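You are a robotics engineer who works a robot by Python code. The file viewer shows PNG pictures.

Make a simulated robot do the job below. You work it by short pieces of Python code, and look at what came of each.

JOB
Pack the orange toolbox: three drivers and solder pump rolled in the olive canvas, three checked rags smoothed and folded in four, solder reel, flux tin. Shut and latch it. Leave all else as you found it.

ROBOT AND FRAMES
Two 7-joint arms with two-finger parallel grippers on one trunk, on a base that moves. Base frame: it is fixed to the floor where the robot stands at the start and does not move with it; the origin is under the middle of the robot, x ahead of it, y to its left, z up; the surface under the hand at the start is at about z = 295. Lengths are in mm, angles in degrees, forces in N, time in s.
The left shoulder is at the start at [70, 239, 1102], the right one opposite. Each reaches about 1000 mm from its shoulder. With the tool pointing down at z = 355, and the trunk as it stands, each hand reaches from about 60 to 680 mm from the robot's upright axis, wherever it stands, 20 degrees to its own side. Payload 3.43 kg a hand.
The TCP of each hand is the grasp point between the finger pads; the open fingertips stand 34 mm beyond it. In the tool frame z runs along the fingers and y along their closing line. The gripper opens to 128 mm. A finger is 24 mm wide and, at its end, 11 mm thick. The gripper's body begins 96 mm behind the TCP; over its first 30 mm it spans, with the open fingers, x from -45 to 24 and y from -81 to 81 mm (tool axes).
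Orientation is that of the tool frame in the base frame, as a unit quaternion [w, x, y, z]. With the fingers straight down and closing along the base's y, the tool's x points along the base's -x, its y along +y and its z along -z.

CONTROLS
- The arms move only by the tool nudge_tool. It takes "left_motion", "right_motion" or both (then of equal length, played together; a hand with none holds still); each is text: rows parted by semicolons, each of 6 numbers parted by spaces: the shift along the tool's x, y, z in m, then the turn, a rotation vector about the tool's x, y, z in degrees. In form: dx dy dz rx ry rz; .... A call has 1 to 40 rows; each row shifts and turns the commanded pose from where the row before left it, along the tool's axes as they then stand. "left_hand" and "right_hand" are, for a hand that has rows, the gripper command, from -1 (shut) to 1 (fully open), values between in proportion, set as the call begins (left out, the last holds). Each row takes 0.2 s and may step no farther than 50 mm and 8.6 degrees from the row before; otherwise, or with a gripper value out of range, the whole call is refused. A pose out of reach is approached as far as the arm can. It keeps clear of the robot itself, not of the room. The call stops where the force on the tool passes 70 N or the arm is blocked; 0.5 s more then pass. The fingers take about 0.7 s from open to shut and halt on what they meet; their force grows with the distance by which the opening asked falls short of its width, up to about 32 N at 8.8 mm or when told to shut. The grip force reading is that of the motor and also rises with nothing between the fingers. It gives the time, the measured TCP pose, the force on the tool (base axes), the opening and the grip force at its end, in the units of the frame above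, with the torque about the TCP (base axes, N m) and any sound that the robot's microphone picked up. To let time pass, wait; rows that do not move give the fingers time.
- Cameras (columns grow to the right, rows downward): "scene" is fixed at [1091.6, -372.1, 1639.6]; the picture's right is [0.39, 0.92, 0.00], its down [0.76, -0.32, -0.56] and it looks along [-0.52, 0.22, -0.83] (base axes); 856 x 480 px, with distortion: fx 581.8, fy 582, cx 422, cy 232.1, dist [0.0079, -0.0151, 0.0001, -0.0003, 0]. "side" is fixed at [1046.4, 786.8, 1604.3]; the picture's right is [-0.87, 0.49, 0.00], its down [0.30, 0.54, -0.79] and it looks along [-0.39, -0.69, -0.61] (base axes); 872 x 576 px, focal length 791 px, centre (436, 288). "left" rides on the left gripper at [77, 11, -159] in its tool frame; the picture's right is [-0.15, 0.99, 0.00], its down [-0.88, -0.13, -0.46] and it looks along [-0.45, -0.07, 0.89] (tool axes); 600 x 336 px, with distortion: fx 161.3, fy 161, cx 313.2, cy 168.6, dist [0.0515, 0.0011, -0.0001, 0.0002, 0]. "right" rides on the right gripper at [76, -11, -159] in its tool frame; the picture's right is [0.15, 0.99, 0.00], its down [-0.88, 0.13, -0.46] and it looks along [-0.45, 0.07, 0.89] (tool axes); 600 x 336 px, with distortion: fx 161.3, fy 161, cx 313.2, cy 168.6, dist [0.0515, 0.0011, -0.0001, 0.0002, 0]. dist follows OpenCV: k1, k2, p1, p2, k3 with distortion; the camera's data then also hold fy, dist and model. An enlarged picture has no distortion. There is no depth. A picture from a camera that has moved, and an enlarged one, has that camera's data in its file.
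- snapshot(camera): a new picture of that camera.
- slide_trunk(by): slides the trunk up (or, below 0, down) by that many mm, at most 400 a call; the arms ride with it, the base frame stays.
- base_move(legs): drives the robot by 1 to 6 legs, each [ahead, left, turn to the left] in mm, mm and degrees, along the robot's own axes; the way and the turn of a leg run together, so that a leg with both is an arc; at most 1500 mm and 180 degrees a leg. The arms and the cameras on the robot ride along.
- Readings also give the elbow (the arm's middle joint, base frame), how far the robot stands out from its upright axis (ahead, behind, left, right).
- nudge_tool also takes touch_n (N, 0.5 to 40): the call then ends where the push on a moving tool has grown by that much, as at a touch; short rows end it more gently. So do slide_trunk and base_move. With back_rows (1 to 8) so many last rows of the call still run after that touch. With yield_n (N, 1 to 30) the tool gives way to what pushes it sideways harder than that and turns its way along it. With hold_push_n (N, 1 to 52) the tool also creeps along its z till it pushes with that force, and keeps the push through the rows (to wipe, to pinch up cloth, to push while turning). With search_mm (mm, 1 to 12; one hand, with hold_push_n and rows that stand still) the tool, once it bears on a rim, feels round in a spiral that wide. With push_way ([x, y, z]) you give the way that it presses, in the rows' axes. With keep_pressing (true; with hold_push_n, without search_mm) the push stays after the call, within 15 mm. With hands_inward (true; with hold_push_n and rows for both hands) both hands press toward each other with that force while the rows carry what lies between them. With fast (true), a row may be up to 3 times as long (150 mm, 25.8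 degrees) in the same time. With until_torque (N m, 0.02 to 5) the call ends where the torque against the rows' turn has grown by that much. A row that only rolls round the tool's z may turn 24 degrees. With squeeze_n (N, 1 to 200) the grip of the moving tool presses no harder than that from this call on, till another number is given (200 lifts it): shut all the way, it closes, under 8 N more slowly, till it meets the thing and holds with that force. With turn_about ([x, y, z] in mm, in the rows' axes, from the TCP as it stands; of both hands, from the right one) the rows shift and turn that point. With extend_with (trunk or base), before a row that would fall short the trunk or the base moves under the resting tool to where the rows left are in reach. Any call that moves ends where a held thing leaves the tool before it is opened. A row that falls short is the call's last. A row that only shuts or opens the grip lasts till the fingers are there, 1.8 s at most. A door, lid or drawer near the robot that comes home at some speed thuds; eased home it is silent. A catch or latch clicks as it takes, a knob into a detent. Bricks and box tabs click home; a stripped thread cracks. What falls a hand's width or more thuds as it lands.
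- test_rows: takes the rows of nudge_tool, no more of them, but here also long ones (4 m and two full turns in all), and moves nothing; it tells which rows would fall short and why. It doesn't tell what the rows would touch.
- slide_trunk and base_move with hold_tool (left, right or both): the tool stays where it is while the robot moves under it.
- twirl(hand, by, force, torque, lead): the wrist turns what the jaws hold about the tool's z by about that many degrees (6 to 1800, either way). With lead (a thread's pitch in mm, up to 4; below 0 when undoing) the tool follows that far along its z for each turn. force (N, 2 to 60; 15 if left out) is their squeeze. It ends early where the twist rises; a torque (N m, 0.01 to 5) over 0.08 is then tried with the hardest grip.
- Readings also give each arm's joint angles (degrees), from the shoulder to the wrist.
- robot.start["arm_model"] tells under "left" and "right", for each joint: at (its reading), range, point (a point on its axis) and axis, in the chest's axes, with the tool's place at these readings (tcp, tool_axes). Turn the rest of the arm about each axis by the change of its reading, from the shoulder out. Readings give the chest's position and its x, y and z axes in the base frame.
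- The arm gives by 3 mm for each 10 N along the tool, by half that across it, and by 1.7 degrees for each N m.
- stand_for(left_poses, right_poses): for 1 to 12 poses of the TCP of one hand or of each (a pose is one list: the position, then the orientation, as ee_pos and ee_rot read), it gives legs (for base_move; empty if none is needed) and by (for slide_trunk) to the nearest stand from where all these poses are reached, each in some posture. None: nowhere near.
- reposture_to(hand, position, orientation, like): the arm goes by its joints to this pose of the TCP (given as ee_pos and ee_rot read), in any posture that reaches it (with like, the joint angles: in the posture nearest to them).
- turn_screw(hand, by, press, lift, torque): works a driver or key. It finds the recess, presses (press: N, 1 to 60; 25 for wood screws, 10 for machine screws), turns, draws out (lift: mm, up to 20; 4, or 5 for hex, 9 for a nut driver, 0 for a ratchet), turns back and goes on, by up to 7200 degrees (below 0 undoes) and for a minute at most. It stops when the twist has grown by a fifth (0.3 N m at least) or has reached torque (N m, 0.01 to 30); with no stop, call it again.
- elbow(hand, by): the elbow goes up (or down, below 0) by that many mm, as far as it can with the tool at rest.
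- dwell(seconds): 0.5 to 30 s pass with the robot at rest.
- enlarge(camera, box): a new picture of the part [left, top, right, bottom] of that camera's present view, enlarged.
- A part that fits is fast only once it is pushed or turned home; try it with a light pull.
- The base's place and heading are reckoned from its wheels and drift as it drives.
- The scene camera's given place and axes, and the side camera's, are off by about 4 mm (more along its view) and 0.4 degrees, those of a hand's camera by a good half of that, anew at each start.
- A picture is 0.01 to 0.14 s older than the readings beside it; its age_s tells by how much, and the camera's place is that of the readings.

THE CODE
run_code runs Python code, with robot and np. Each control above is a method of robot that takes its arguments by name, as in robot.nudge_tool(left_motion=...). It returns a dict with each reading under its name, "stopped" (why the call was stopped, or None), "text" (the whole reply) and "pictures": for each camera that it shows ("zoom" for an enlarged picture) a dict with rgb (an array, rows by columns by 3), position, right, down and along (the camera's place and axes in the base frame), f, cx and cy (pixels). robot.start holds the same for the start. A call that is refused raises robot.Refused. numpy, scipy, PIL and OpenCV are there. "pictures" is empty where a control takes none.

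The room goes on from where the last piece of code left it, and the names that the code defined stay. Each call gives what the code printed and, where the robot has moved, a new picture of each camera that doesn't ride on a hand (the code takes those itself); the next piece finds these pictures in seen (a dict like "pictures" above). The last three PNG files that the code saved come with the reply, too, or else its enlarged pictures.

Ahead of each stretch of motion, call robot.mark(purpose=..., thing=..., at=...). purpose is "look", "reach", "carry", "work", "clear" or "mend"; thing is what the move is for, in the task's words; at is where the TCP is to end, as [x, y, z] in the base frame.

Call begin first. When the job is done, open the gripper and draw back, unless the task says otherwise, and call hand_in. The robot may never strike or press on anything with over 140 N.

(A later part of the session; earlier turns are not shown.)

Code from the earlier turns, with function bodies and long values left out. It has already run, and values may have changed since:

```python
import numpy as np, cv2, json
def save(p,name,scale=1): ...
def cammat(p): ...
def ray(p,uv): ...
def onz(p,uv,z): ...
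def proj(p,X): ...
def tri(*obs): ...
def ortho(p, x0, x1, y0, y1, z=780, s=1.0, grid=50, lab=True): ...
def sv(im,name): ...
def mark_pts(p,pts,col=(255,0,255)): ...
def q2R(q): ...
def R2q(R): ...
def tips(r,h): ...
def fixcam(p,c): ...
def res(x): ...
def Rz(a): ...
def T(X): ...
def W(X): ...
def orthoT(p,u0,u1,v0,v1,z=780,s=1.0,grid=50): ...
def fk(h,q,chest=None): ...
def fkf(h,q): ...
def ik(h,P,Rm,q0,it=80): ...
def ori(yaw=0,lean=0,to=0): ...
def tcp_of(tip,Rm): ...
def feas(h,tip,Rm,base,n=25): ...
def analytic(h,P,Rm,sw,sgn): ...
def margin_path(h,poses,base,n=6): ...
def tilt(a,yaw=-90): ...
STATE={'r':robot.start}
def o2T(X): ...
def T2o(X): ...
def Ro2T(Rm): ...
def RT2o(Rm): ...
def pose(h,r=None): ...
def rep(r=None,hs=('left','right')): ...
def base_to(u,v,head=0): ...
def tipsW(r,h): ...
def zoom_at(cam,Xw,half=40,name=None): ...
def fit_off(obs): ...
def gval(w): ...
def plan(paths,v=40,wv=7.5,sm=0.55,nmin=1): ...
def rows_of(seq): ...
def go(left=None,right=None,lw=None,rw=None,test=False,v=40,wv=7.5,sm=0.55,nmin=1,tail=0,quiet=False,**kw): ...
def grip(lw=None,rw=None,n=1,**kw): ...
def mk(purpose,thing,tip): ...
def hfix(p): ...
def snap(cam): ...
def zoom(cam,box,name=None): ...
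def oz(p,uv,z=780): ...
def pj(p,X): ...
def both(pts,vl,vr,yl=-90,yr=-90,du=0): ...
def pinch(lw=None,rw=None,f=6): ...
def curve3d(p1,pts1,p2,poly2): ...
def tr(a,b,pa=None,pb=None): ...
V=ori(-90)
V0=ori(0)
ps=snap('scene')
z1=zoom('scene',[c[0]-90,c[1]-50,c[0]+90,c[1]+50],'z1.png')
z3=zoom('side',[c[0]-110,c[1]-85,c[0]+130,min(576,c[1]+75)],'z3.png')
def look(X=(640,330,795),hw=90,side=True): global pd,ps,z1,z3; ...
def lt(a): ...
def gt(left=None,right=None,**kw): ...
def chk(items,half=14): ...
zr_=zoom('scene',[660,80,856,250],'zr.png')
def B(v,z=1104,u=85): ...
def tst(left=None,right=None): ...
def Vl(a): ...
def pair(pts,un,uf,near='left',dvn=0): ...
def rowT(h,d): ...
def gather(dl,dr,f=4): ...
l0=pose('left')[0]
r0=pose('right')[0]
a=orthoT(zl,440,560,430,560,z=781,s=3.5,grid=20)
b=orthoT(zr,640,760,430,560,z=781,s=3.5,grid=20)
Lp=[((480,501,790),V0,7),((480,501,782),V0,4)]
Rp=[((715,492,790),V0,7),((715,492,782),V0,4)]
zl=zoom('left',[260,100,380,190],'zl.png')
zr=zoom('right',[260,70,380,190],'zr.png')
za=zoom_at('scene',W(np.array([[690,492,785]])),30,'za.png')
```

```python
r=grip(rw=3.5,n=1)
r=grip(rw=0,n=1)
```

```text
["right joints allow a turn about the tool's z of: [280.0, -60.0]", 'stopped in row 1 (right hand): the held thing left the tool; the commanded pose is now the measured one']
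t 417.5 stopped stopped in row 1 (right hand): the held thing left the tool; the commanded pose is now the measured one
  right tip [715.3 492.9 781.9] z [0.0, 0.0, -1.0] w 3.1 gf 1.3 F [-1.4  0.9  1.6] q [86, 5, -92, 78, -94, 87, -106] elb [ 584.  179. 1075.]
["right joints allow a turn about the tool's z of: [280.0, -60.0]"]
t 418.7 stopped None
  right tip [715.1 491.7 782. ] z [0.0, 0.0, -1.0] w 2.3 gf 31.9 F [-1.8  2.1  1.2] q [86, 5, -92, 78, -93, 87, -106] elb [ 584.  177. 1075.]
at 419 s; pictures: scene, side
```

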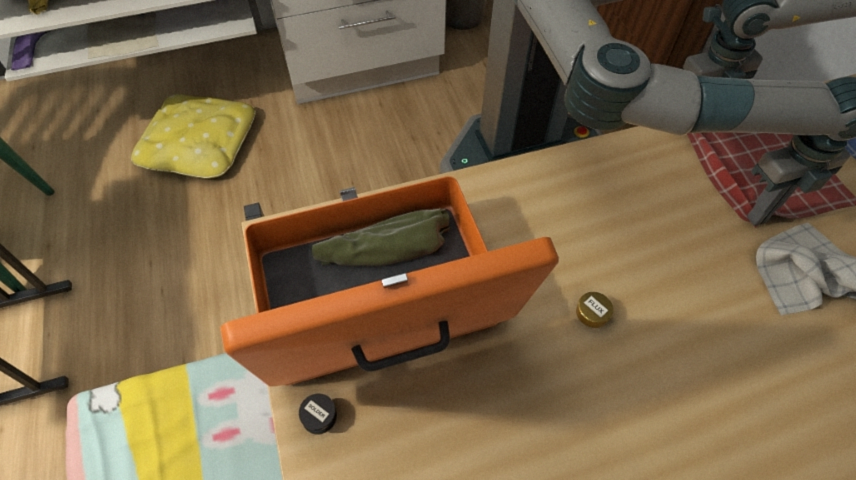

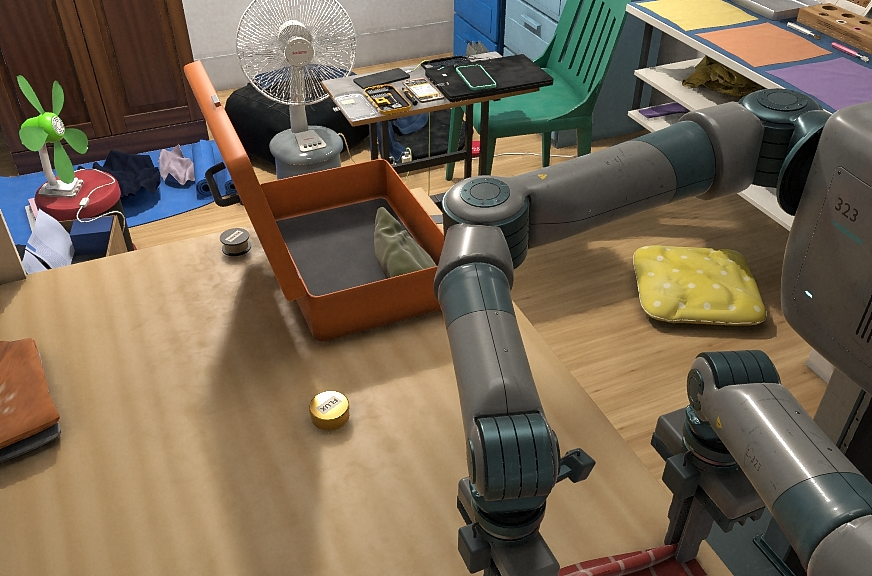

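```python
def V0l(a): return ori(0,a,90)
def pr2(pts,un,uf,near='left',R=V0l):
    N=[((un,p[0],p[1]),R(p[2]))+tuple(p[3:]) for p in pts];F=[((uf,p[0],p[1]),R(p[2]))+tuple(p[3:]) for p in pts]
    return dict(left=N,right=F) if near=='left' else dict(left=F,right=N)
mk('work','red checked rag, first fold',(605,141,783))
P=pr2([(485,830,0,14),(420,940,0,26),(270,1012,4,30),(95,1015,12,24)],487,721)
P['left'][0]=((483,490,830),V0,14);P['right'][0]=((717,484,830),V0,14)
r=gt(**P,tail=3)
look((600,100,900),150)
```

```text
["left joints allow a turn about the tool's z of: [270.0, -70.0]", "right joints allow a turn about the tool's z of: [310.0, -40.0]"]
t 424.7 stopped None
  left tip [ 487.    94.4 1014. ] z [0.0, -0.21, -0.98] w 9.9 gf 32.2 F [-2.2 -3.  -1.3] q [113, -19, -85, 80, 109, -79, 101] elb [ 514.  489. 1262.]
  right tip [ 721.3   95.  1014.2] z [0.0, -0.21, -0.98] w 2.3 gf 32.2 F [-1.5  1.5 -0.9] q [116, 41, -104, 91, -79, 102, -133] elb [ 468.  -76. 1251.]
at 427 s; pictures: scene, side, z1.png, z3.png
```

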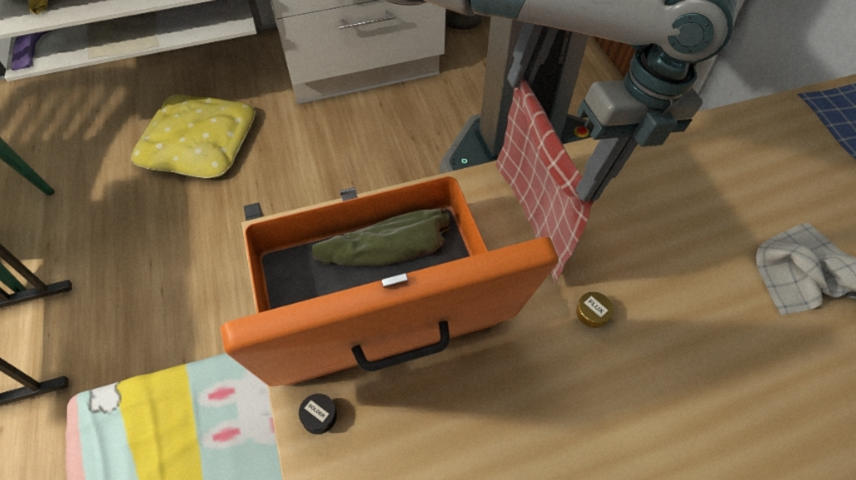

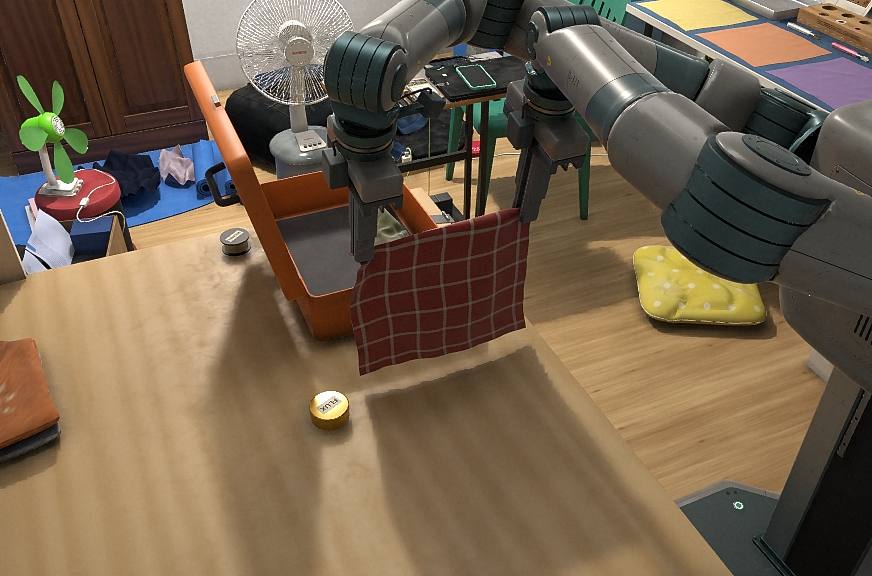

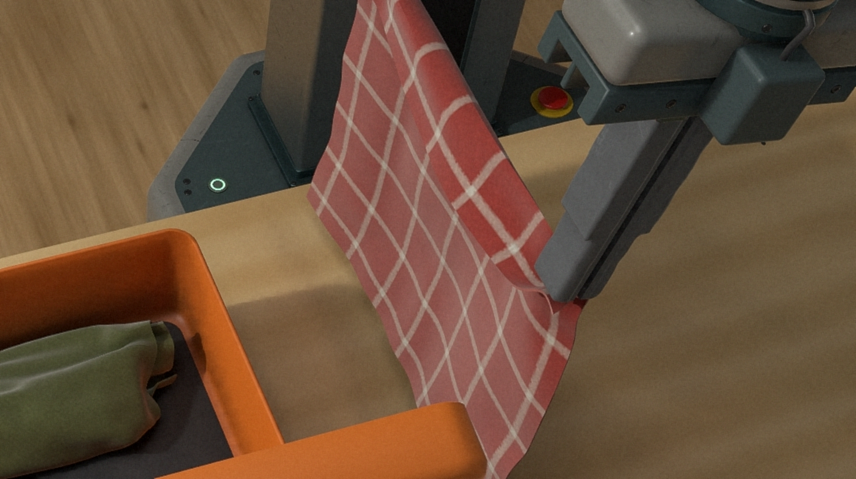

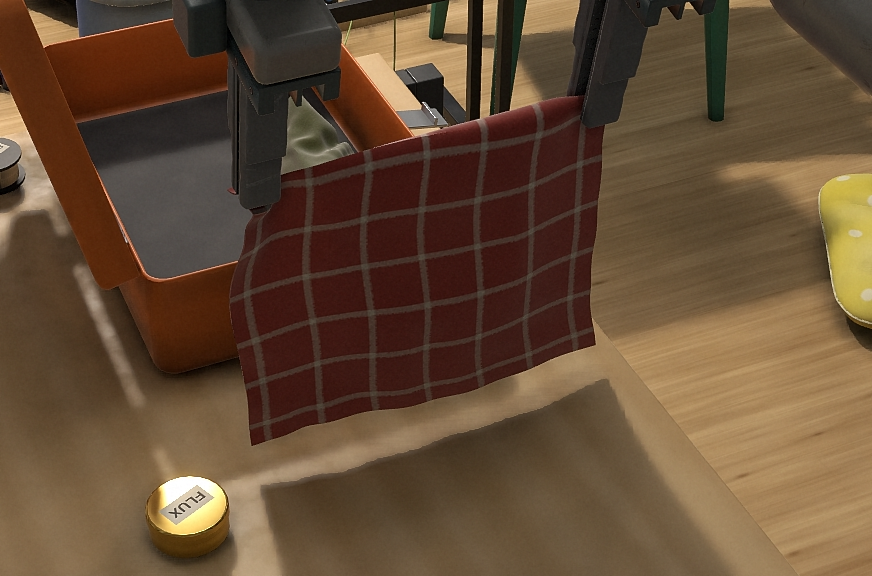

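```python
print(tr((308,195),(595,346),z1,z3),tr((556,278),(253,445),ps,z3))
```

```text
(array([464. ,  89.4, 794.5]), array([0.5, 0.5])) (array([731.8,  91.9, 799.8]), array([3.8, 3.8]))
at 427 s; pictures: none, as the robot has not moved
```

```python
P=pr2([(110,994,10,12),(180,928,5,18),(257,866,0,16)],492,726)
r=gt(**P)
look((600,170,790),120)
sv(orthoT(z1,440,780,40,300,z=781,s=2.5,grid=20),'o.png')
```

```text
["left joints allow a turn about the tool's z of: [280.0, -80.0]", "right joints allow a turn about the tool's z of: [300.0, -50.0]"]
t 430.7 stopped None
  left tip [492.2 257.5 866.1] z [0.0, 0.0, -1.0] w 9.9 gf 31.4 F [-1.5 -3.3 -0.6] q [105, -7, -98, 105, 102, -76, 109] elb [ 561.  581. 1210.]
  right tip [726.1 256.6 866.3] z [-0.0, -0.01, -1.0] w 2.3 gf 31.9 F [-1.9  1.2  0.2] q [102, 32, -102, 94, -81, 84, -119] elb [ 531.  -17. 1174.]
at 431 s; pictures: scene, side, z1.png, z3.png, o.png
```

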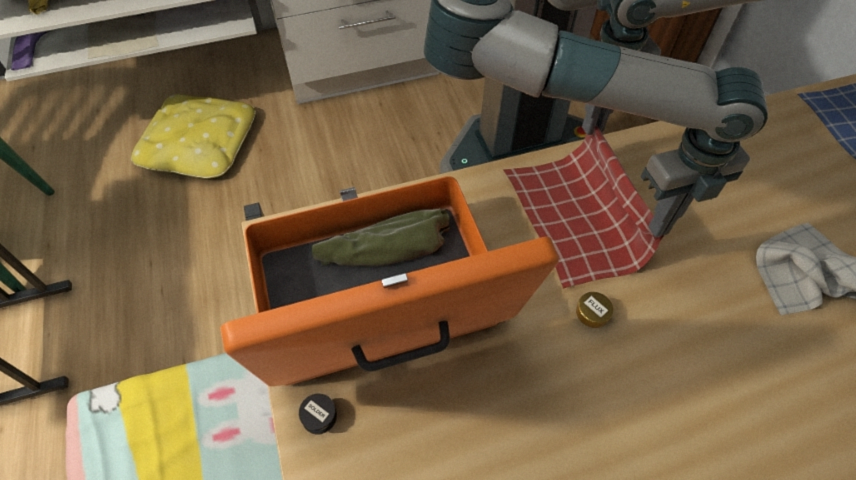

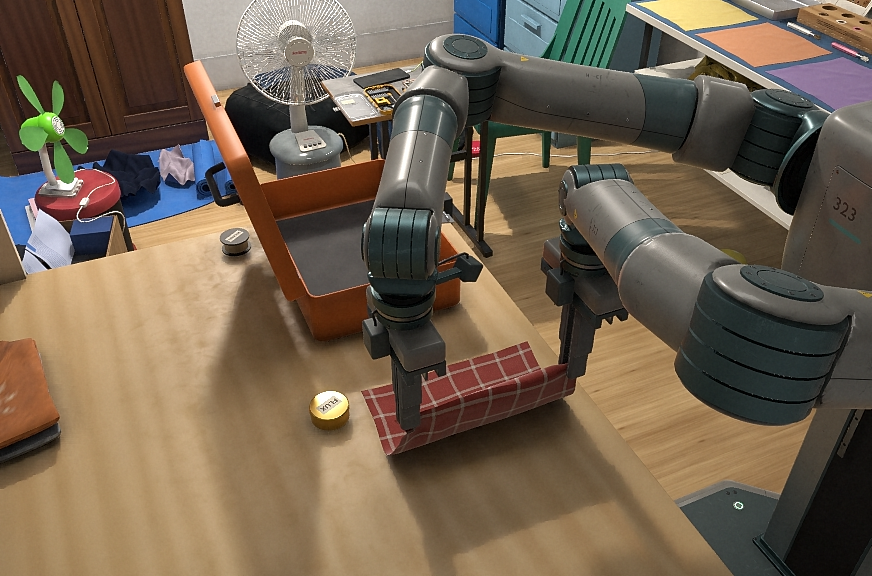

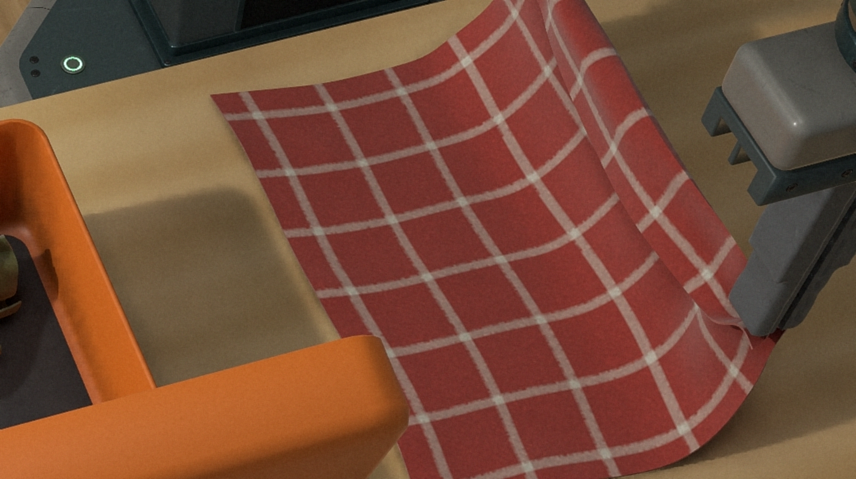

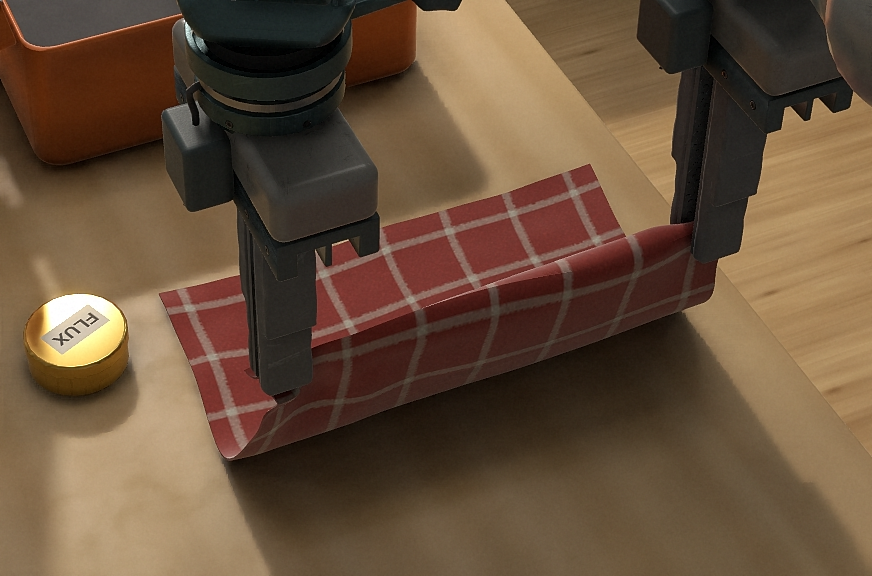

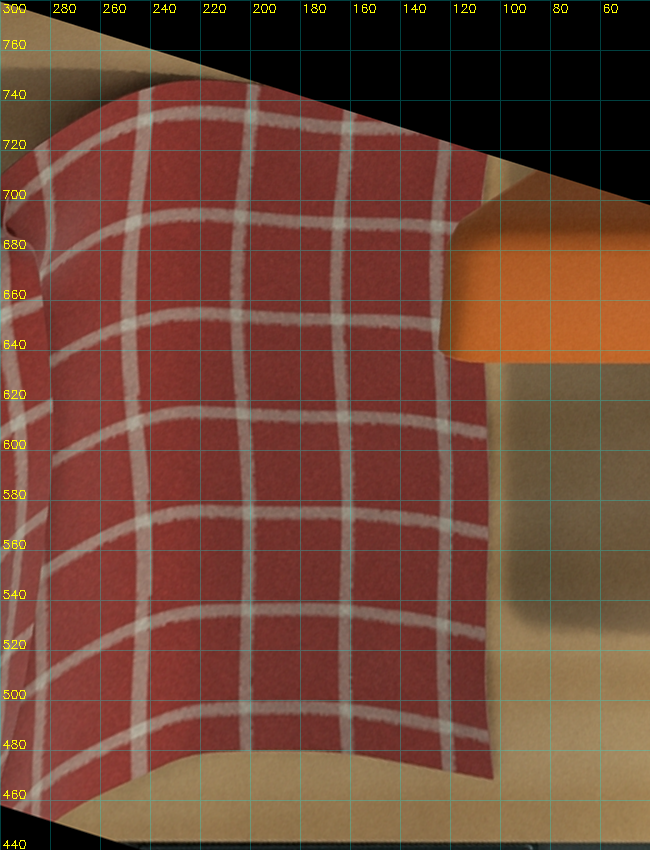

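```python
P=pr2([(215,846,12,14),(172,818,27,12),(150,800,28,7),(154,791,14,5),(156,786,0,4)],490,724)
r=gt(**P)
look((600,170,790),120)
pr=snap('right');zr=zoom('right',[200,0,440,200],'zr.png')
```

```text
["left joints allow a turn about the tool's z of: [270.0, -70.0]", "right joints allow a turn about the tool's z of: [300.0, -40.0]"]
t 435.4 stopped None
  left tip [489.9 156.3 786.3] z [-0.0, 0.0, -1.0] w 9.9 gf 32.2 F [-1.4 -2.8  0.2] q [97, -21, -104, 87, 98, -74, 105] elb [ 540.  480. 1146.]
  right tip [724.7 156.3 785.2] z [0.0, 0.0, -1.0] w 2.3 gf 32.3 F [-1.2  1.9  0.8] q [97, 42, -107, 96, -87, 77, -128] elb [ 494.  -82. 1134.]
at 435 s; pictures: scene, side, z1.png, z3.png, zr.png
```

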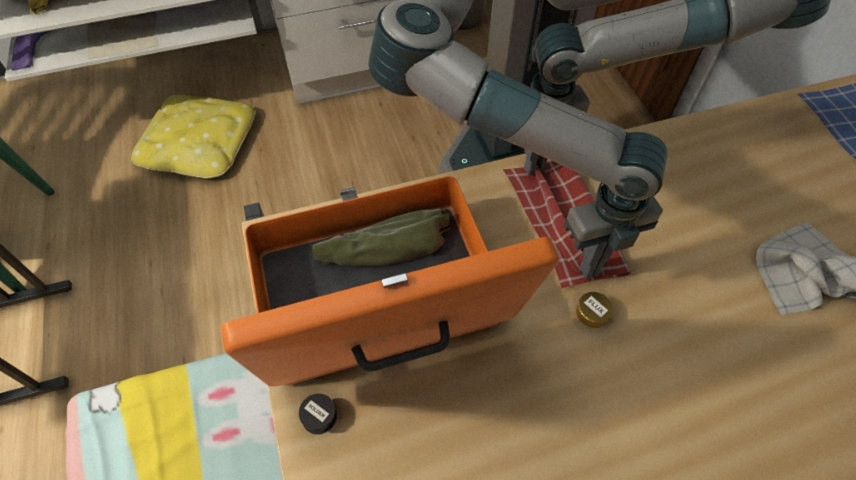

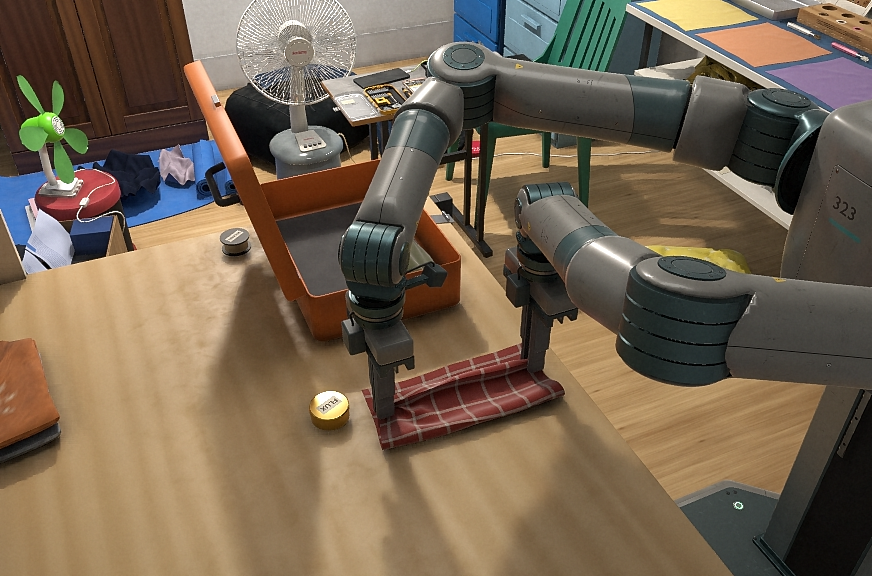

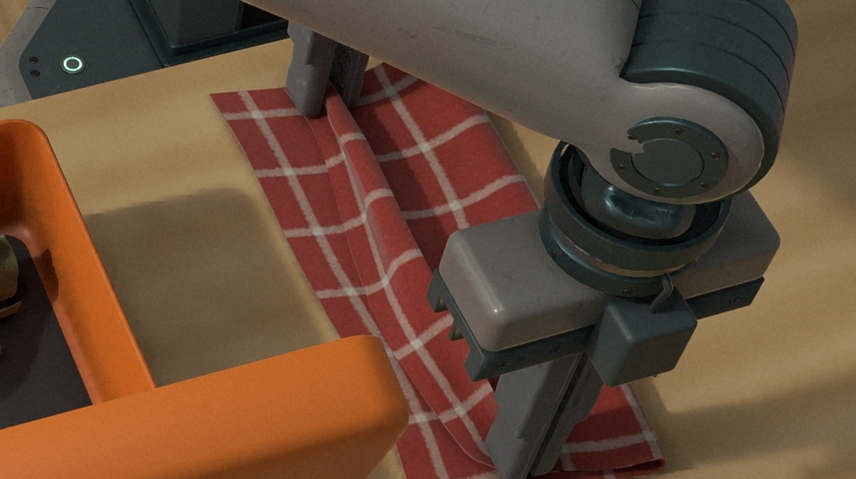

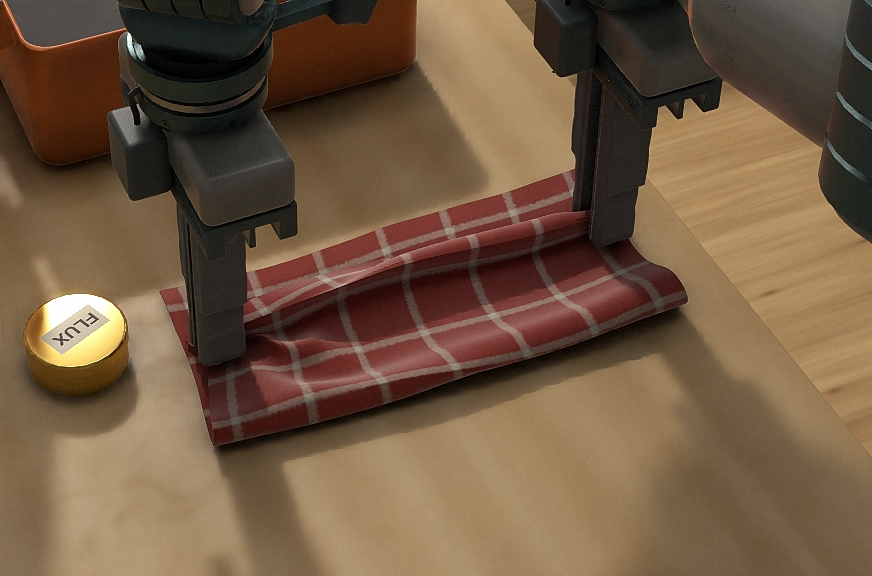

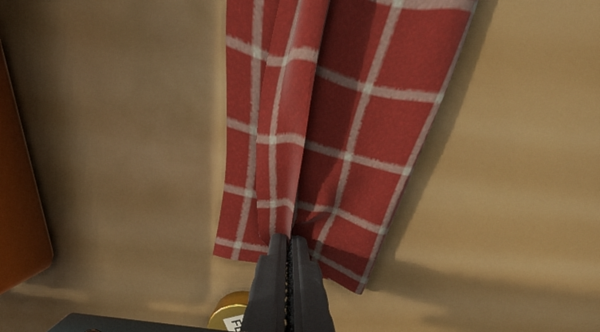

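```python
mk('clear','red checked rag',(605,160,830))
P=pr2([(156,786.5,0,0.3),(158,800,0,7),(162,835,0,14)],490,724)
r=gt(**P,lw=40,rw=40)
look((600,170,790),120)
pr=snap('right');zr=zoom('right',[200,0,440,200],'zr.png')
```

```text
["left joints allow a turn about the tool's z of: [270.0, -70.0]", "right joints allow a turn about the tool's z of: [310.0, -40.0]"]
t 438.6 stopped None
  left tip [490.  162.  834.8] z [-0.0, -0.01, -1.0] w 39.9 gf 0.0 F [-1.9 -2.7 -1.2] q [101, -19, -100, 89, 101, -77, 105] elb [ 541.  493. 1177.]
  right tip [724.2 161.9 834.6] z [-0.0, 0.0, -1.0] w 40.3 gf 0.0 F [-1.2  1.5 -1.1] q [100, 42, -105, 96, -84, 81, -127] elb [ 492.  -81. 1157.]
at 439 s; pictures: scene, side, z1.png, z3.png, zr.png
```

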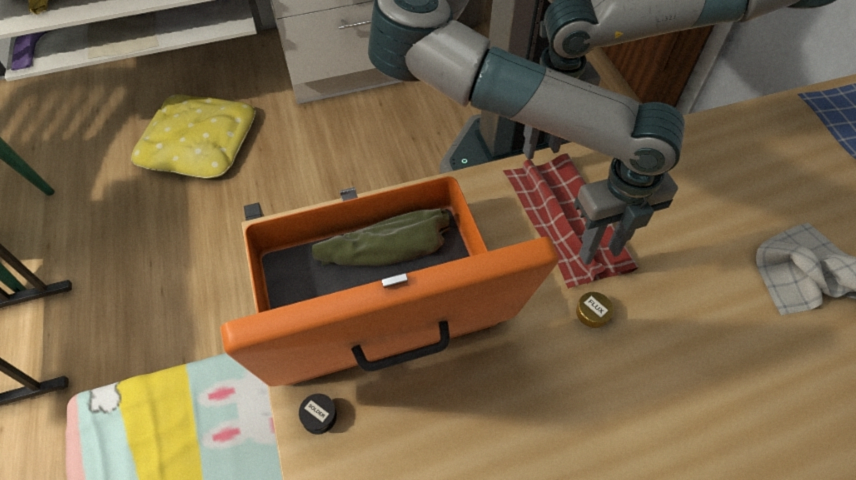

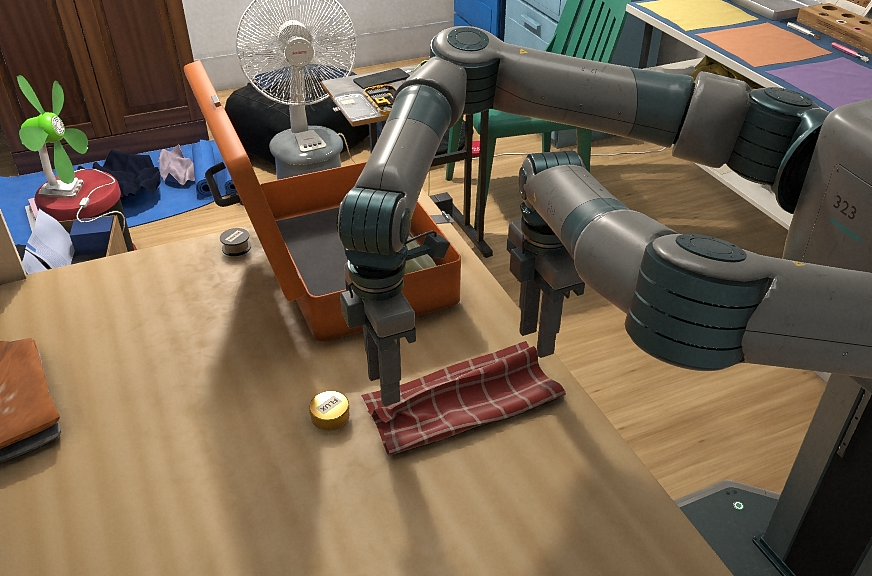

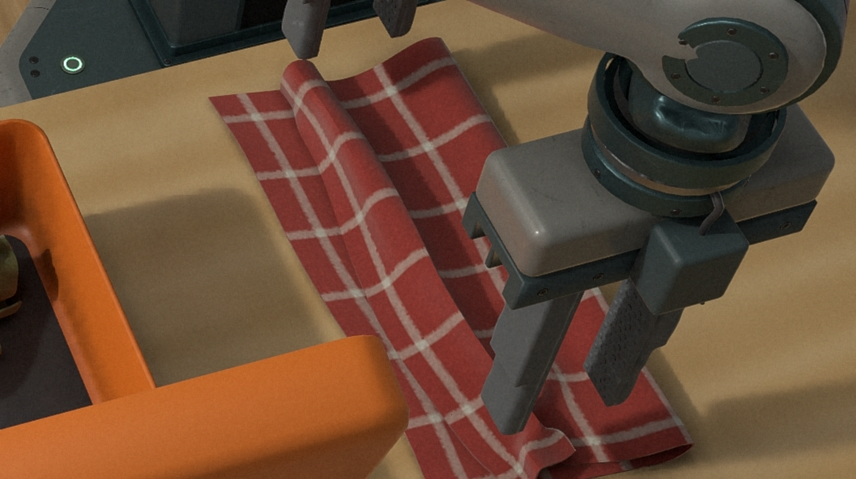

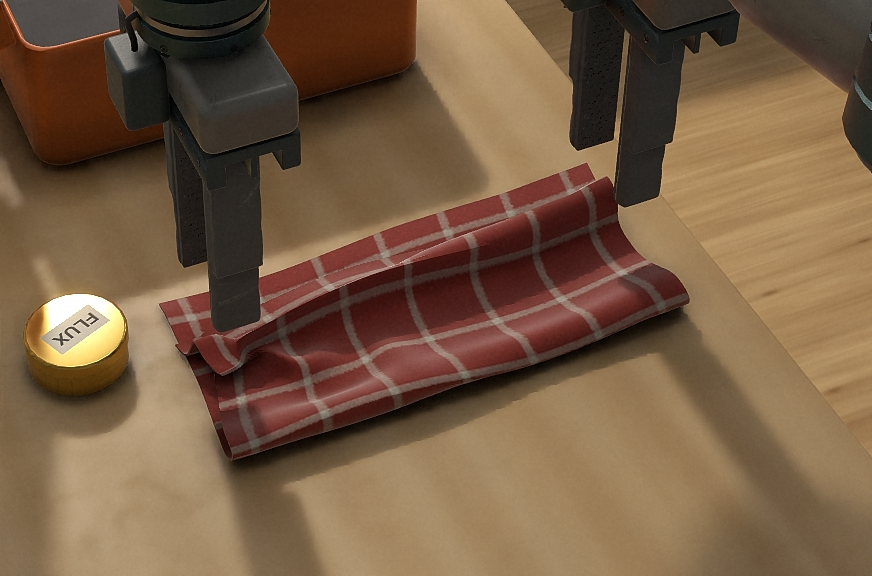

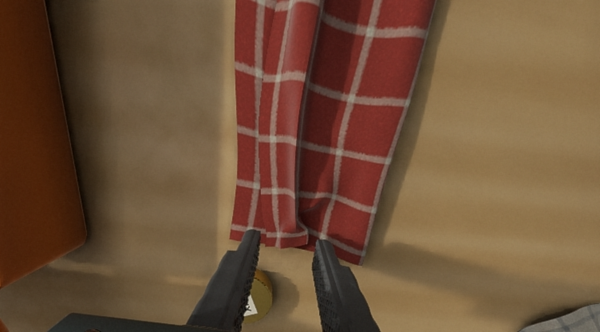

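```python
mk('work','red checked rag, smoothing',(618,92,786))
Vm=ori(-90,18,270)
Lp=[((520,330,880),ori(-20),40),((700,470,925),ori(-70),40),((780,490,930),V,30)]
Rp=[((715,175,845),ori(-25),12),((640,208,835),ori(-80,14,270),20),((618,212,805),Vm,14)]
r=gt(left=Lp,right=Rp,lw=46,rw=128)
r=gt(right=[((618,208,789.5),Vm,8),((618,150,789),Vm,12),((618,96,789),Vm,12),((618,85,815),Vm,14)],sm=0.3)
look((600,170,790),120)
```

```text
["left joints allow a turn about the tool's z of: [130.0, -210.0]", "right joints allow a turn about the tool's z of: [210.0, -140.0]"]
t 442.5 stopped None
  left tip [780.1 489.4 932. ] z [0.0, 0.0, -1.0] w 45.8 gf 0.0 F [ 0.2 -0.8 -0.3] q [101, 16, -93, 74, 100, -93, -33] elb [ 564.  754. 1183.]
  right tip [617.2 212.5 805.1] z [-0.0, 0.31, -0.95] w 127.5 gf 0.2 F [-1.3  1.1  0.5] q [98, 54, -107, 117, -82, 62, -31] elb [ 432. -148. 1133.]
["right joints allow a turn about the tool's z of: [230.0, -120.0]"]
t 445.9 stopped None
  right tip [618.2  84.6 814.6] z [-0.0, 0.31, -0.95] w 127.5 gf 0.0 F [-2.   1.6 -0.4] q [100, 68, -107, 111, -76, 69, -50] elb [ 350. -202. 1127.]
at 446 s; pictures: scene, side, z1.png, z3.png
```

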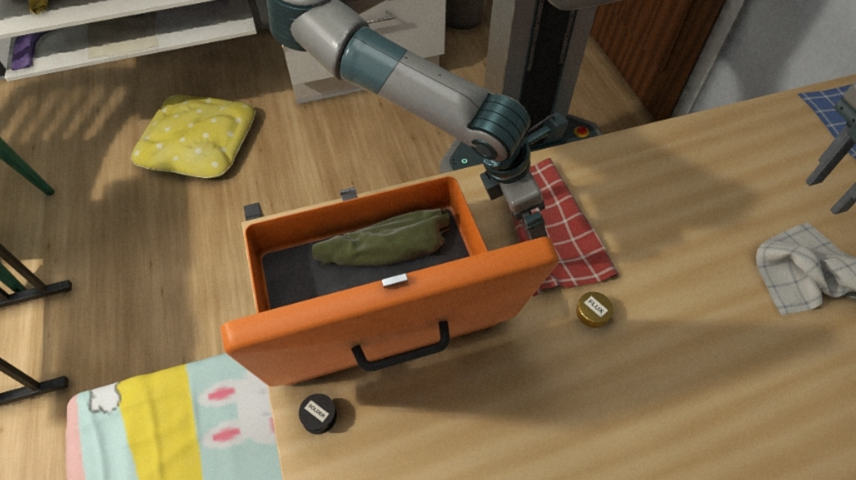

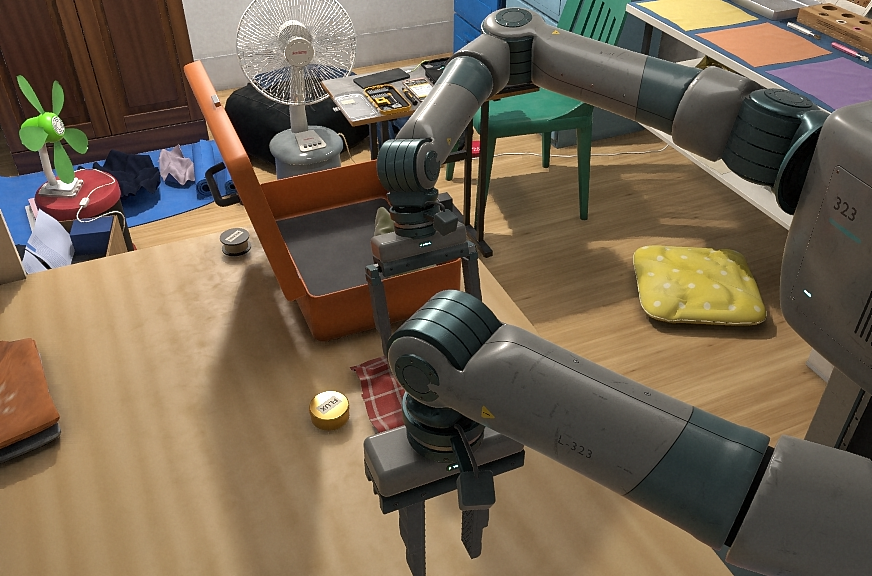

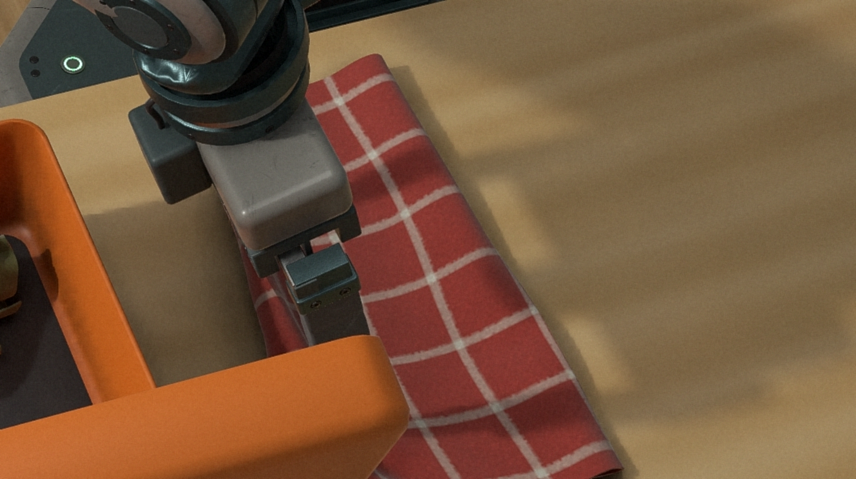

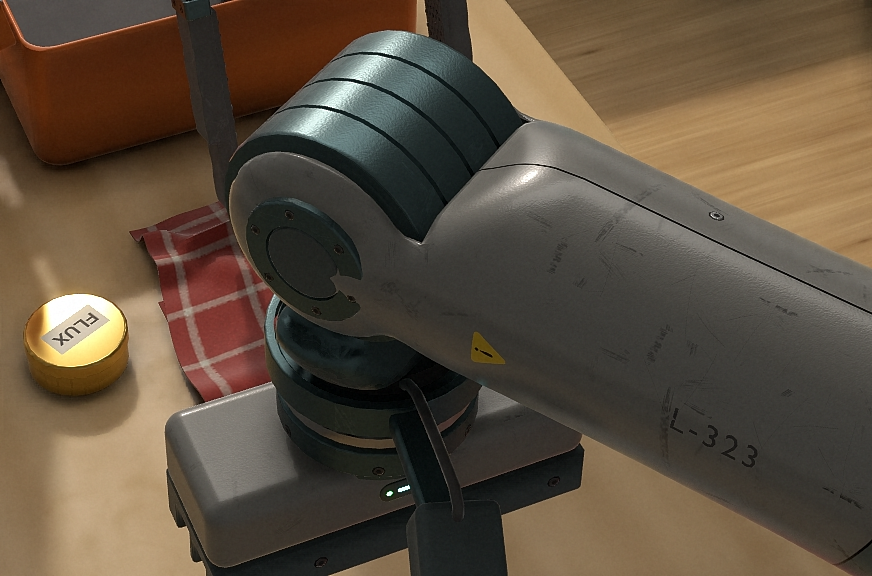

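```python
pr=snap('right');zr=zoom('right',[130,0,510,210],'zr.png')
sv(orthoT(zr,440,780,20,260,z=783,s=2.5,grid=20),'o.png')
pl=snap('left');zl=zoom('left',[200,0,460,146],'zl.png')
```

```text
at 446 s; pictures: zr.png, o.png, zl.png
```

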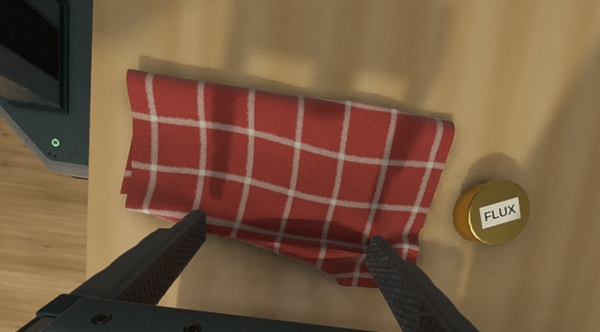

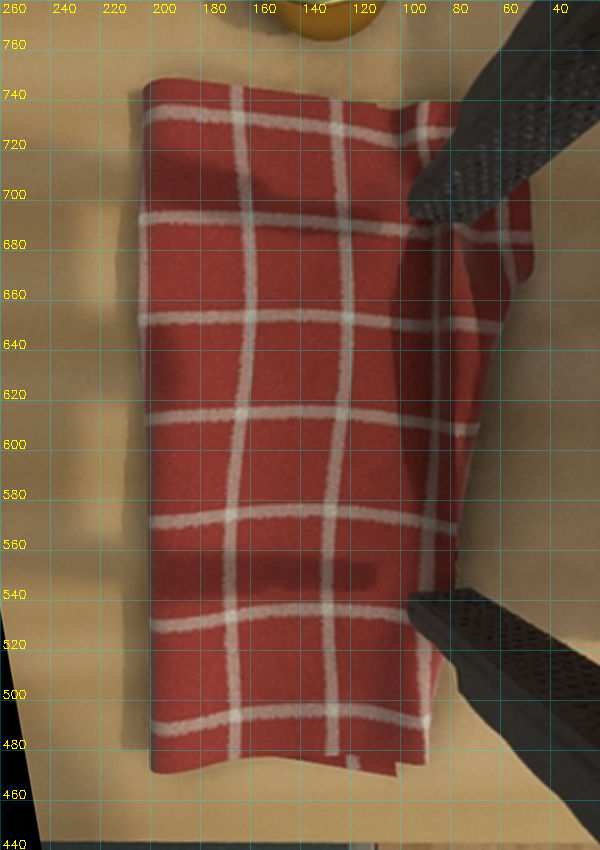

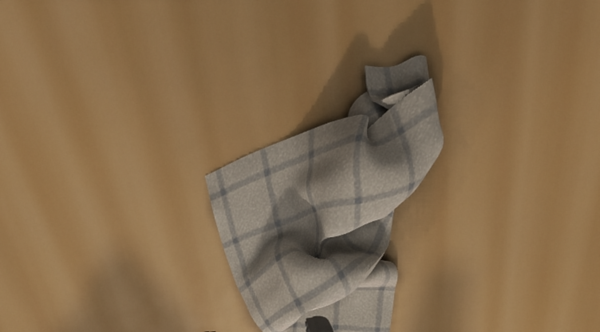

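```python
za=zoom('right',[190,95,300,165],'za.png');zb=zoom('right',[300,125,430,205],'zb.png')
pd=snap('side');z3=zoom('side',[330,330,450,410],'z3.png')
```

```text
at 446 s; pictures: za.png, zb.png, z3.png
```

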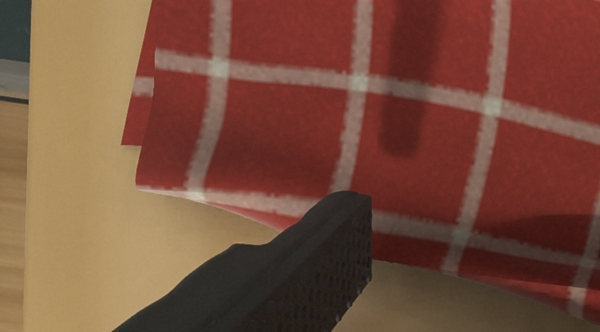

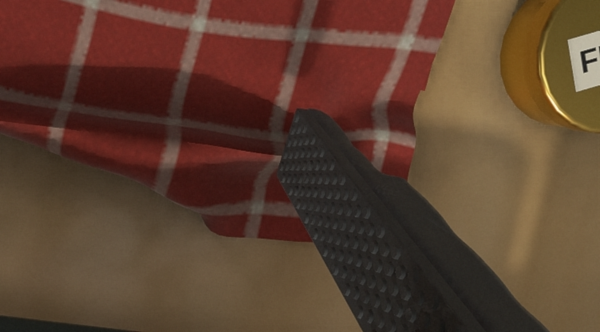

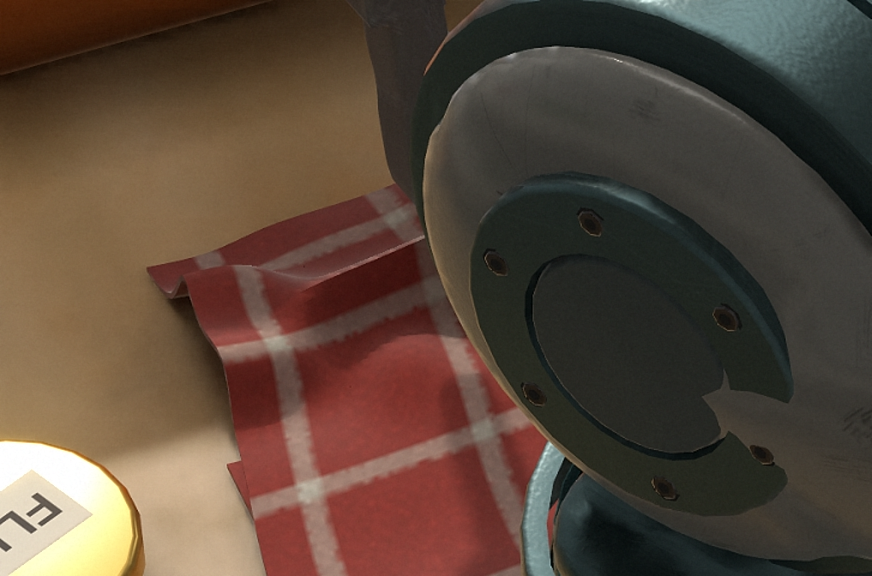

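```python
mk('mend','red checked rag',(605,80,784))
Lp=[((600,400,900),ori(-45),40),((492,205,840),V0,35)]
Rp=[((670,140,845),ori(-50,8,270),20),((724,188,840),V0,20)]
r=gt(left=Lp,right=Rp,lw=34,rw=38)
legs=base_to(85,308);print(legs)
r=robot.base_move(legs=legs);STATE['r']=r;print(r['stopped'],r['robot x, y, heading']);rep()
CK=chk([('side','left'),('side','right'),('scene','left')])
```

```text
["left joints allow a turn about the tool's z of: [280.0, -70.0]", "right joints allow a turn about the tool's z of: [310.0, -40.0]"]
t 449.3 stopped None
  left tip [491.7 205.2 840.8] z [-0.0, -0.0, -1.0] w 33.8 gf 0.2 F [-0.9 -2.6 -0.7] q [102, -14, -99, 96, 100, -77, 107] elb [ 554.  531. 1183.]
  right tip [724.9 188.6 840.1] z [0.0, -0.01, -1.0] w 38.0 gf 0.0 F [-1.8  1.7 -0.2] q [100, 39, -105, 96, -83, 82, -125] elb [ 504.  -64. 1160.]
[[1.5, -111.7, -0.65]]
None [120.9, 298.9, -6.5]
t 451.2 stopped None
  left tip [490.9  88.9 840.9] z [-0.0, -0.0, -1.0] w 33.8 gf 0.1 F [-2.3 -2.7 -1.3] q [102, -14, -99, 96, 100, -77, 107] elb [ 557.  414. 1183.]
  right tip [723.9  69.4 840.2] z [0.0, -0.01, -1.0] w 38.0 gf 0.0 F [-1.1  1.4  0. ] q [100, 39, -105, 96, -83, 82, -124] elb [ 500. -181. 1160.]
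side left [[243.0, 220.0], [192.0, 153.0], [469.0, 158.0], [417.0, 92.0], [404.0, 432.0], [458.0, 503.0], [633.0, 368.0], [689.0, 438.0]]
side right [[251.0, 202.0], [214.0, 127.0], [503.0, 135.0], [464.0, 61.0], [382.0, 467.0], [421.0, 547.0], [639.0, 397.0], [680.0, 475.0]]
scene left [[340.0, 355.0], [252.0, 375.0], [269.0, 207.0], [181.0, 227.0], [610.0, 291.0], [697.0, 271.0], [535.0, 145.0], [621.0, 125.0]]
at 451 s; pictures: scene, side, c1.png, c2.png, c3.png
```

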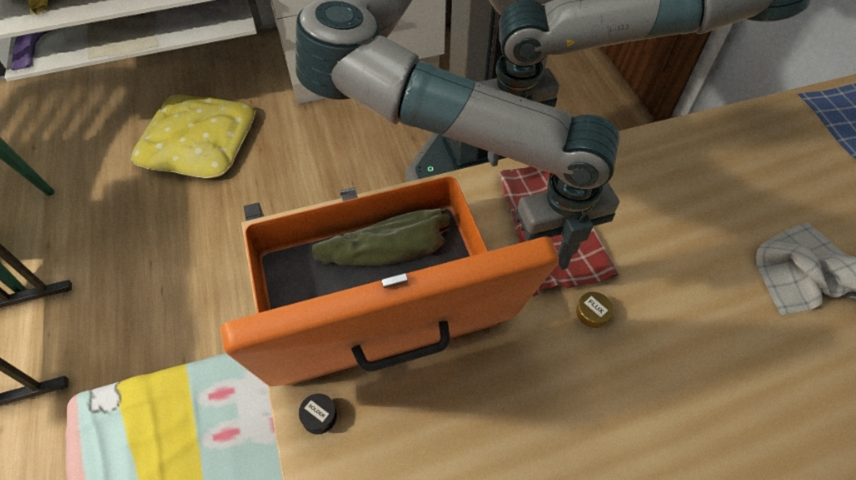

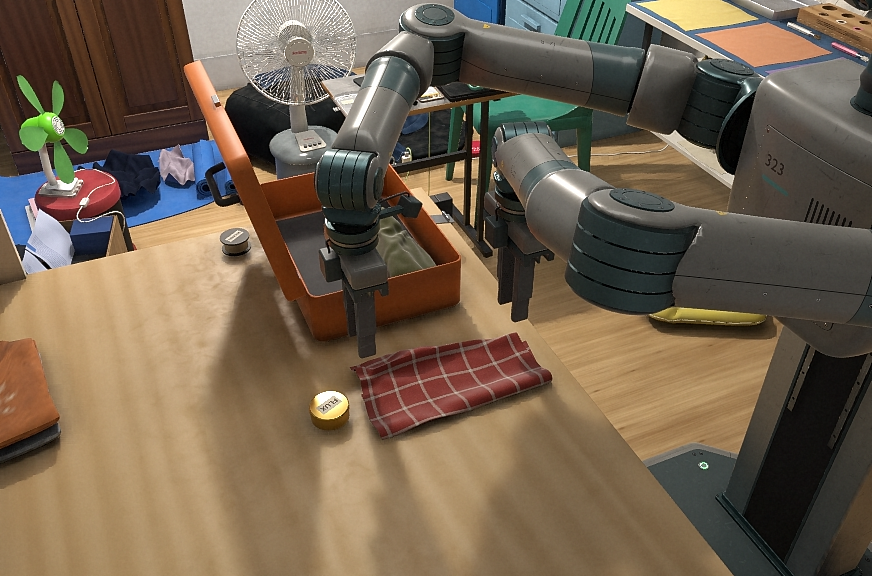

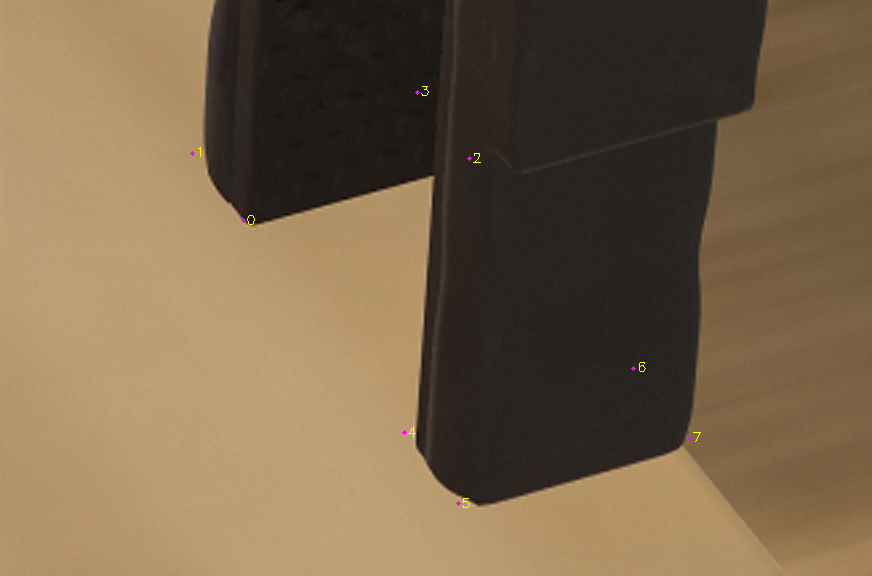

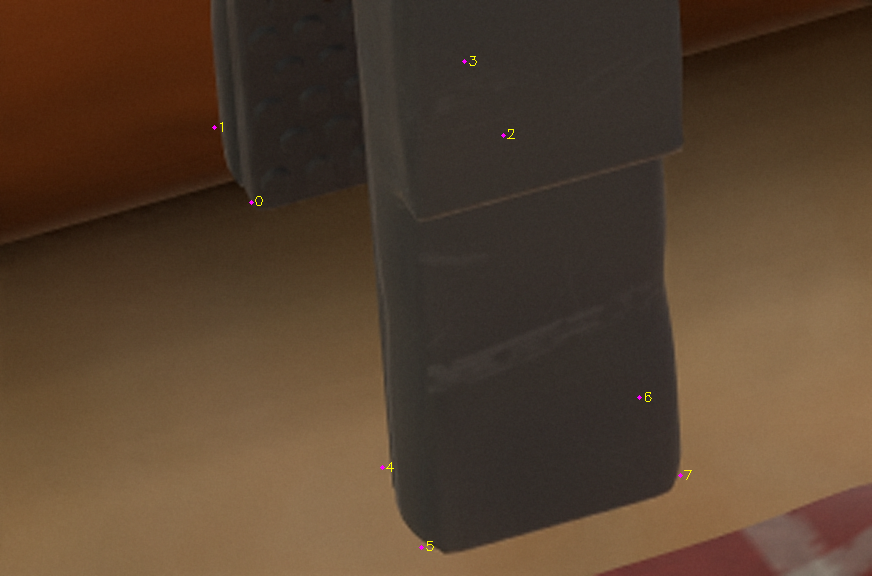

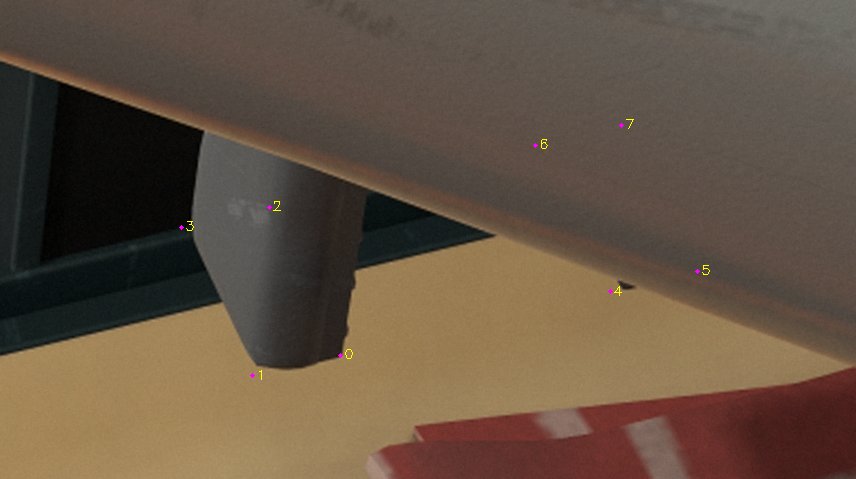

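```python
pd=snap('side');z3=zoom('side',[340,310,560,450],'z3.png')
pl=snap('left');pr=snap('right')
zl=zoom('left',[265,120,385,200],'zl.png');zr=zoom('right',[250,30,410,190],'zr.png')
```

```text
at 451 s; pictures: z3.png, zl.png, zr.png
```

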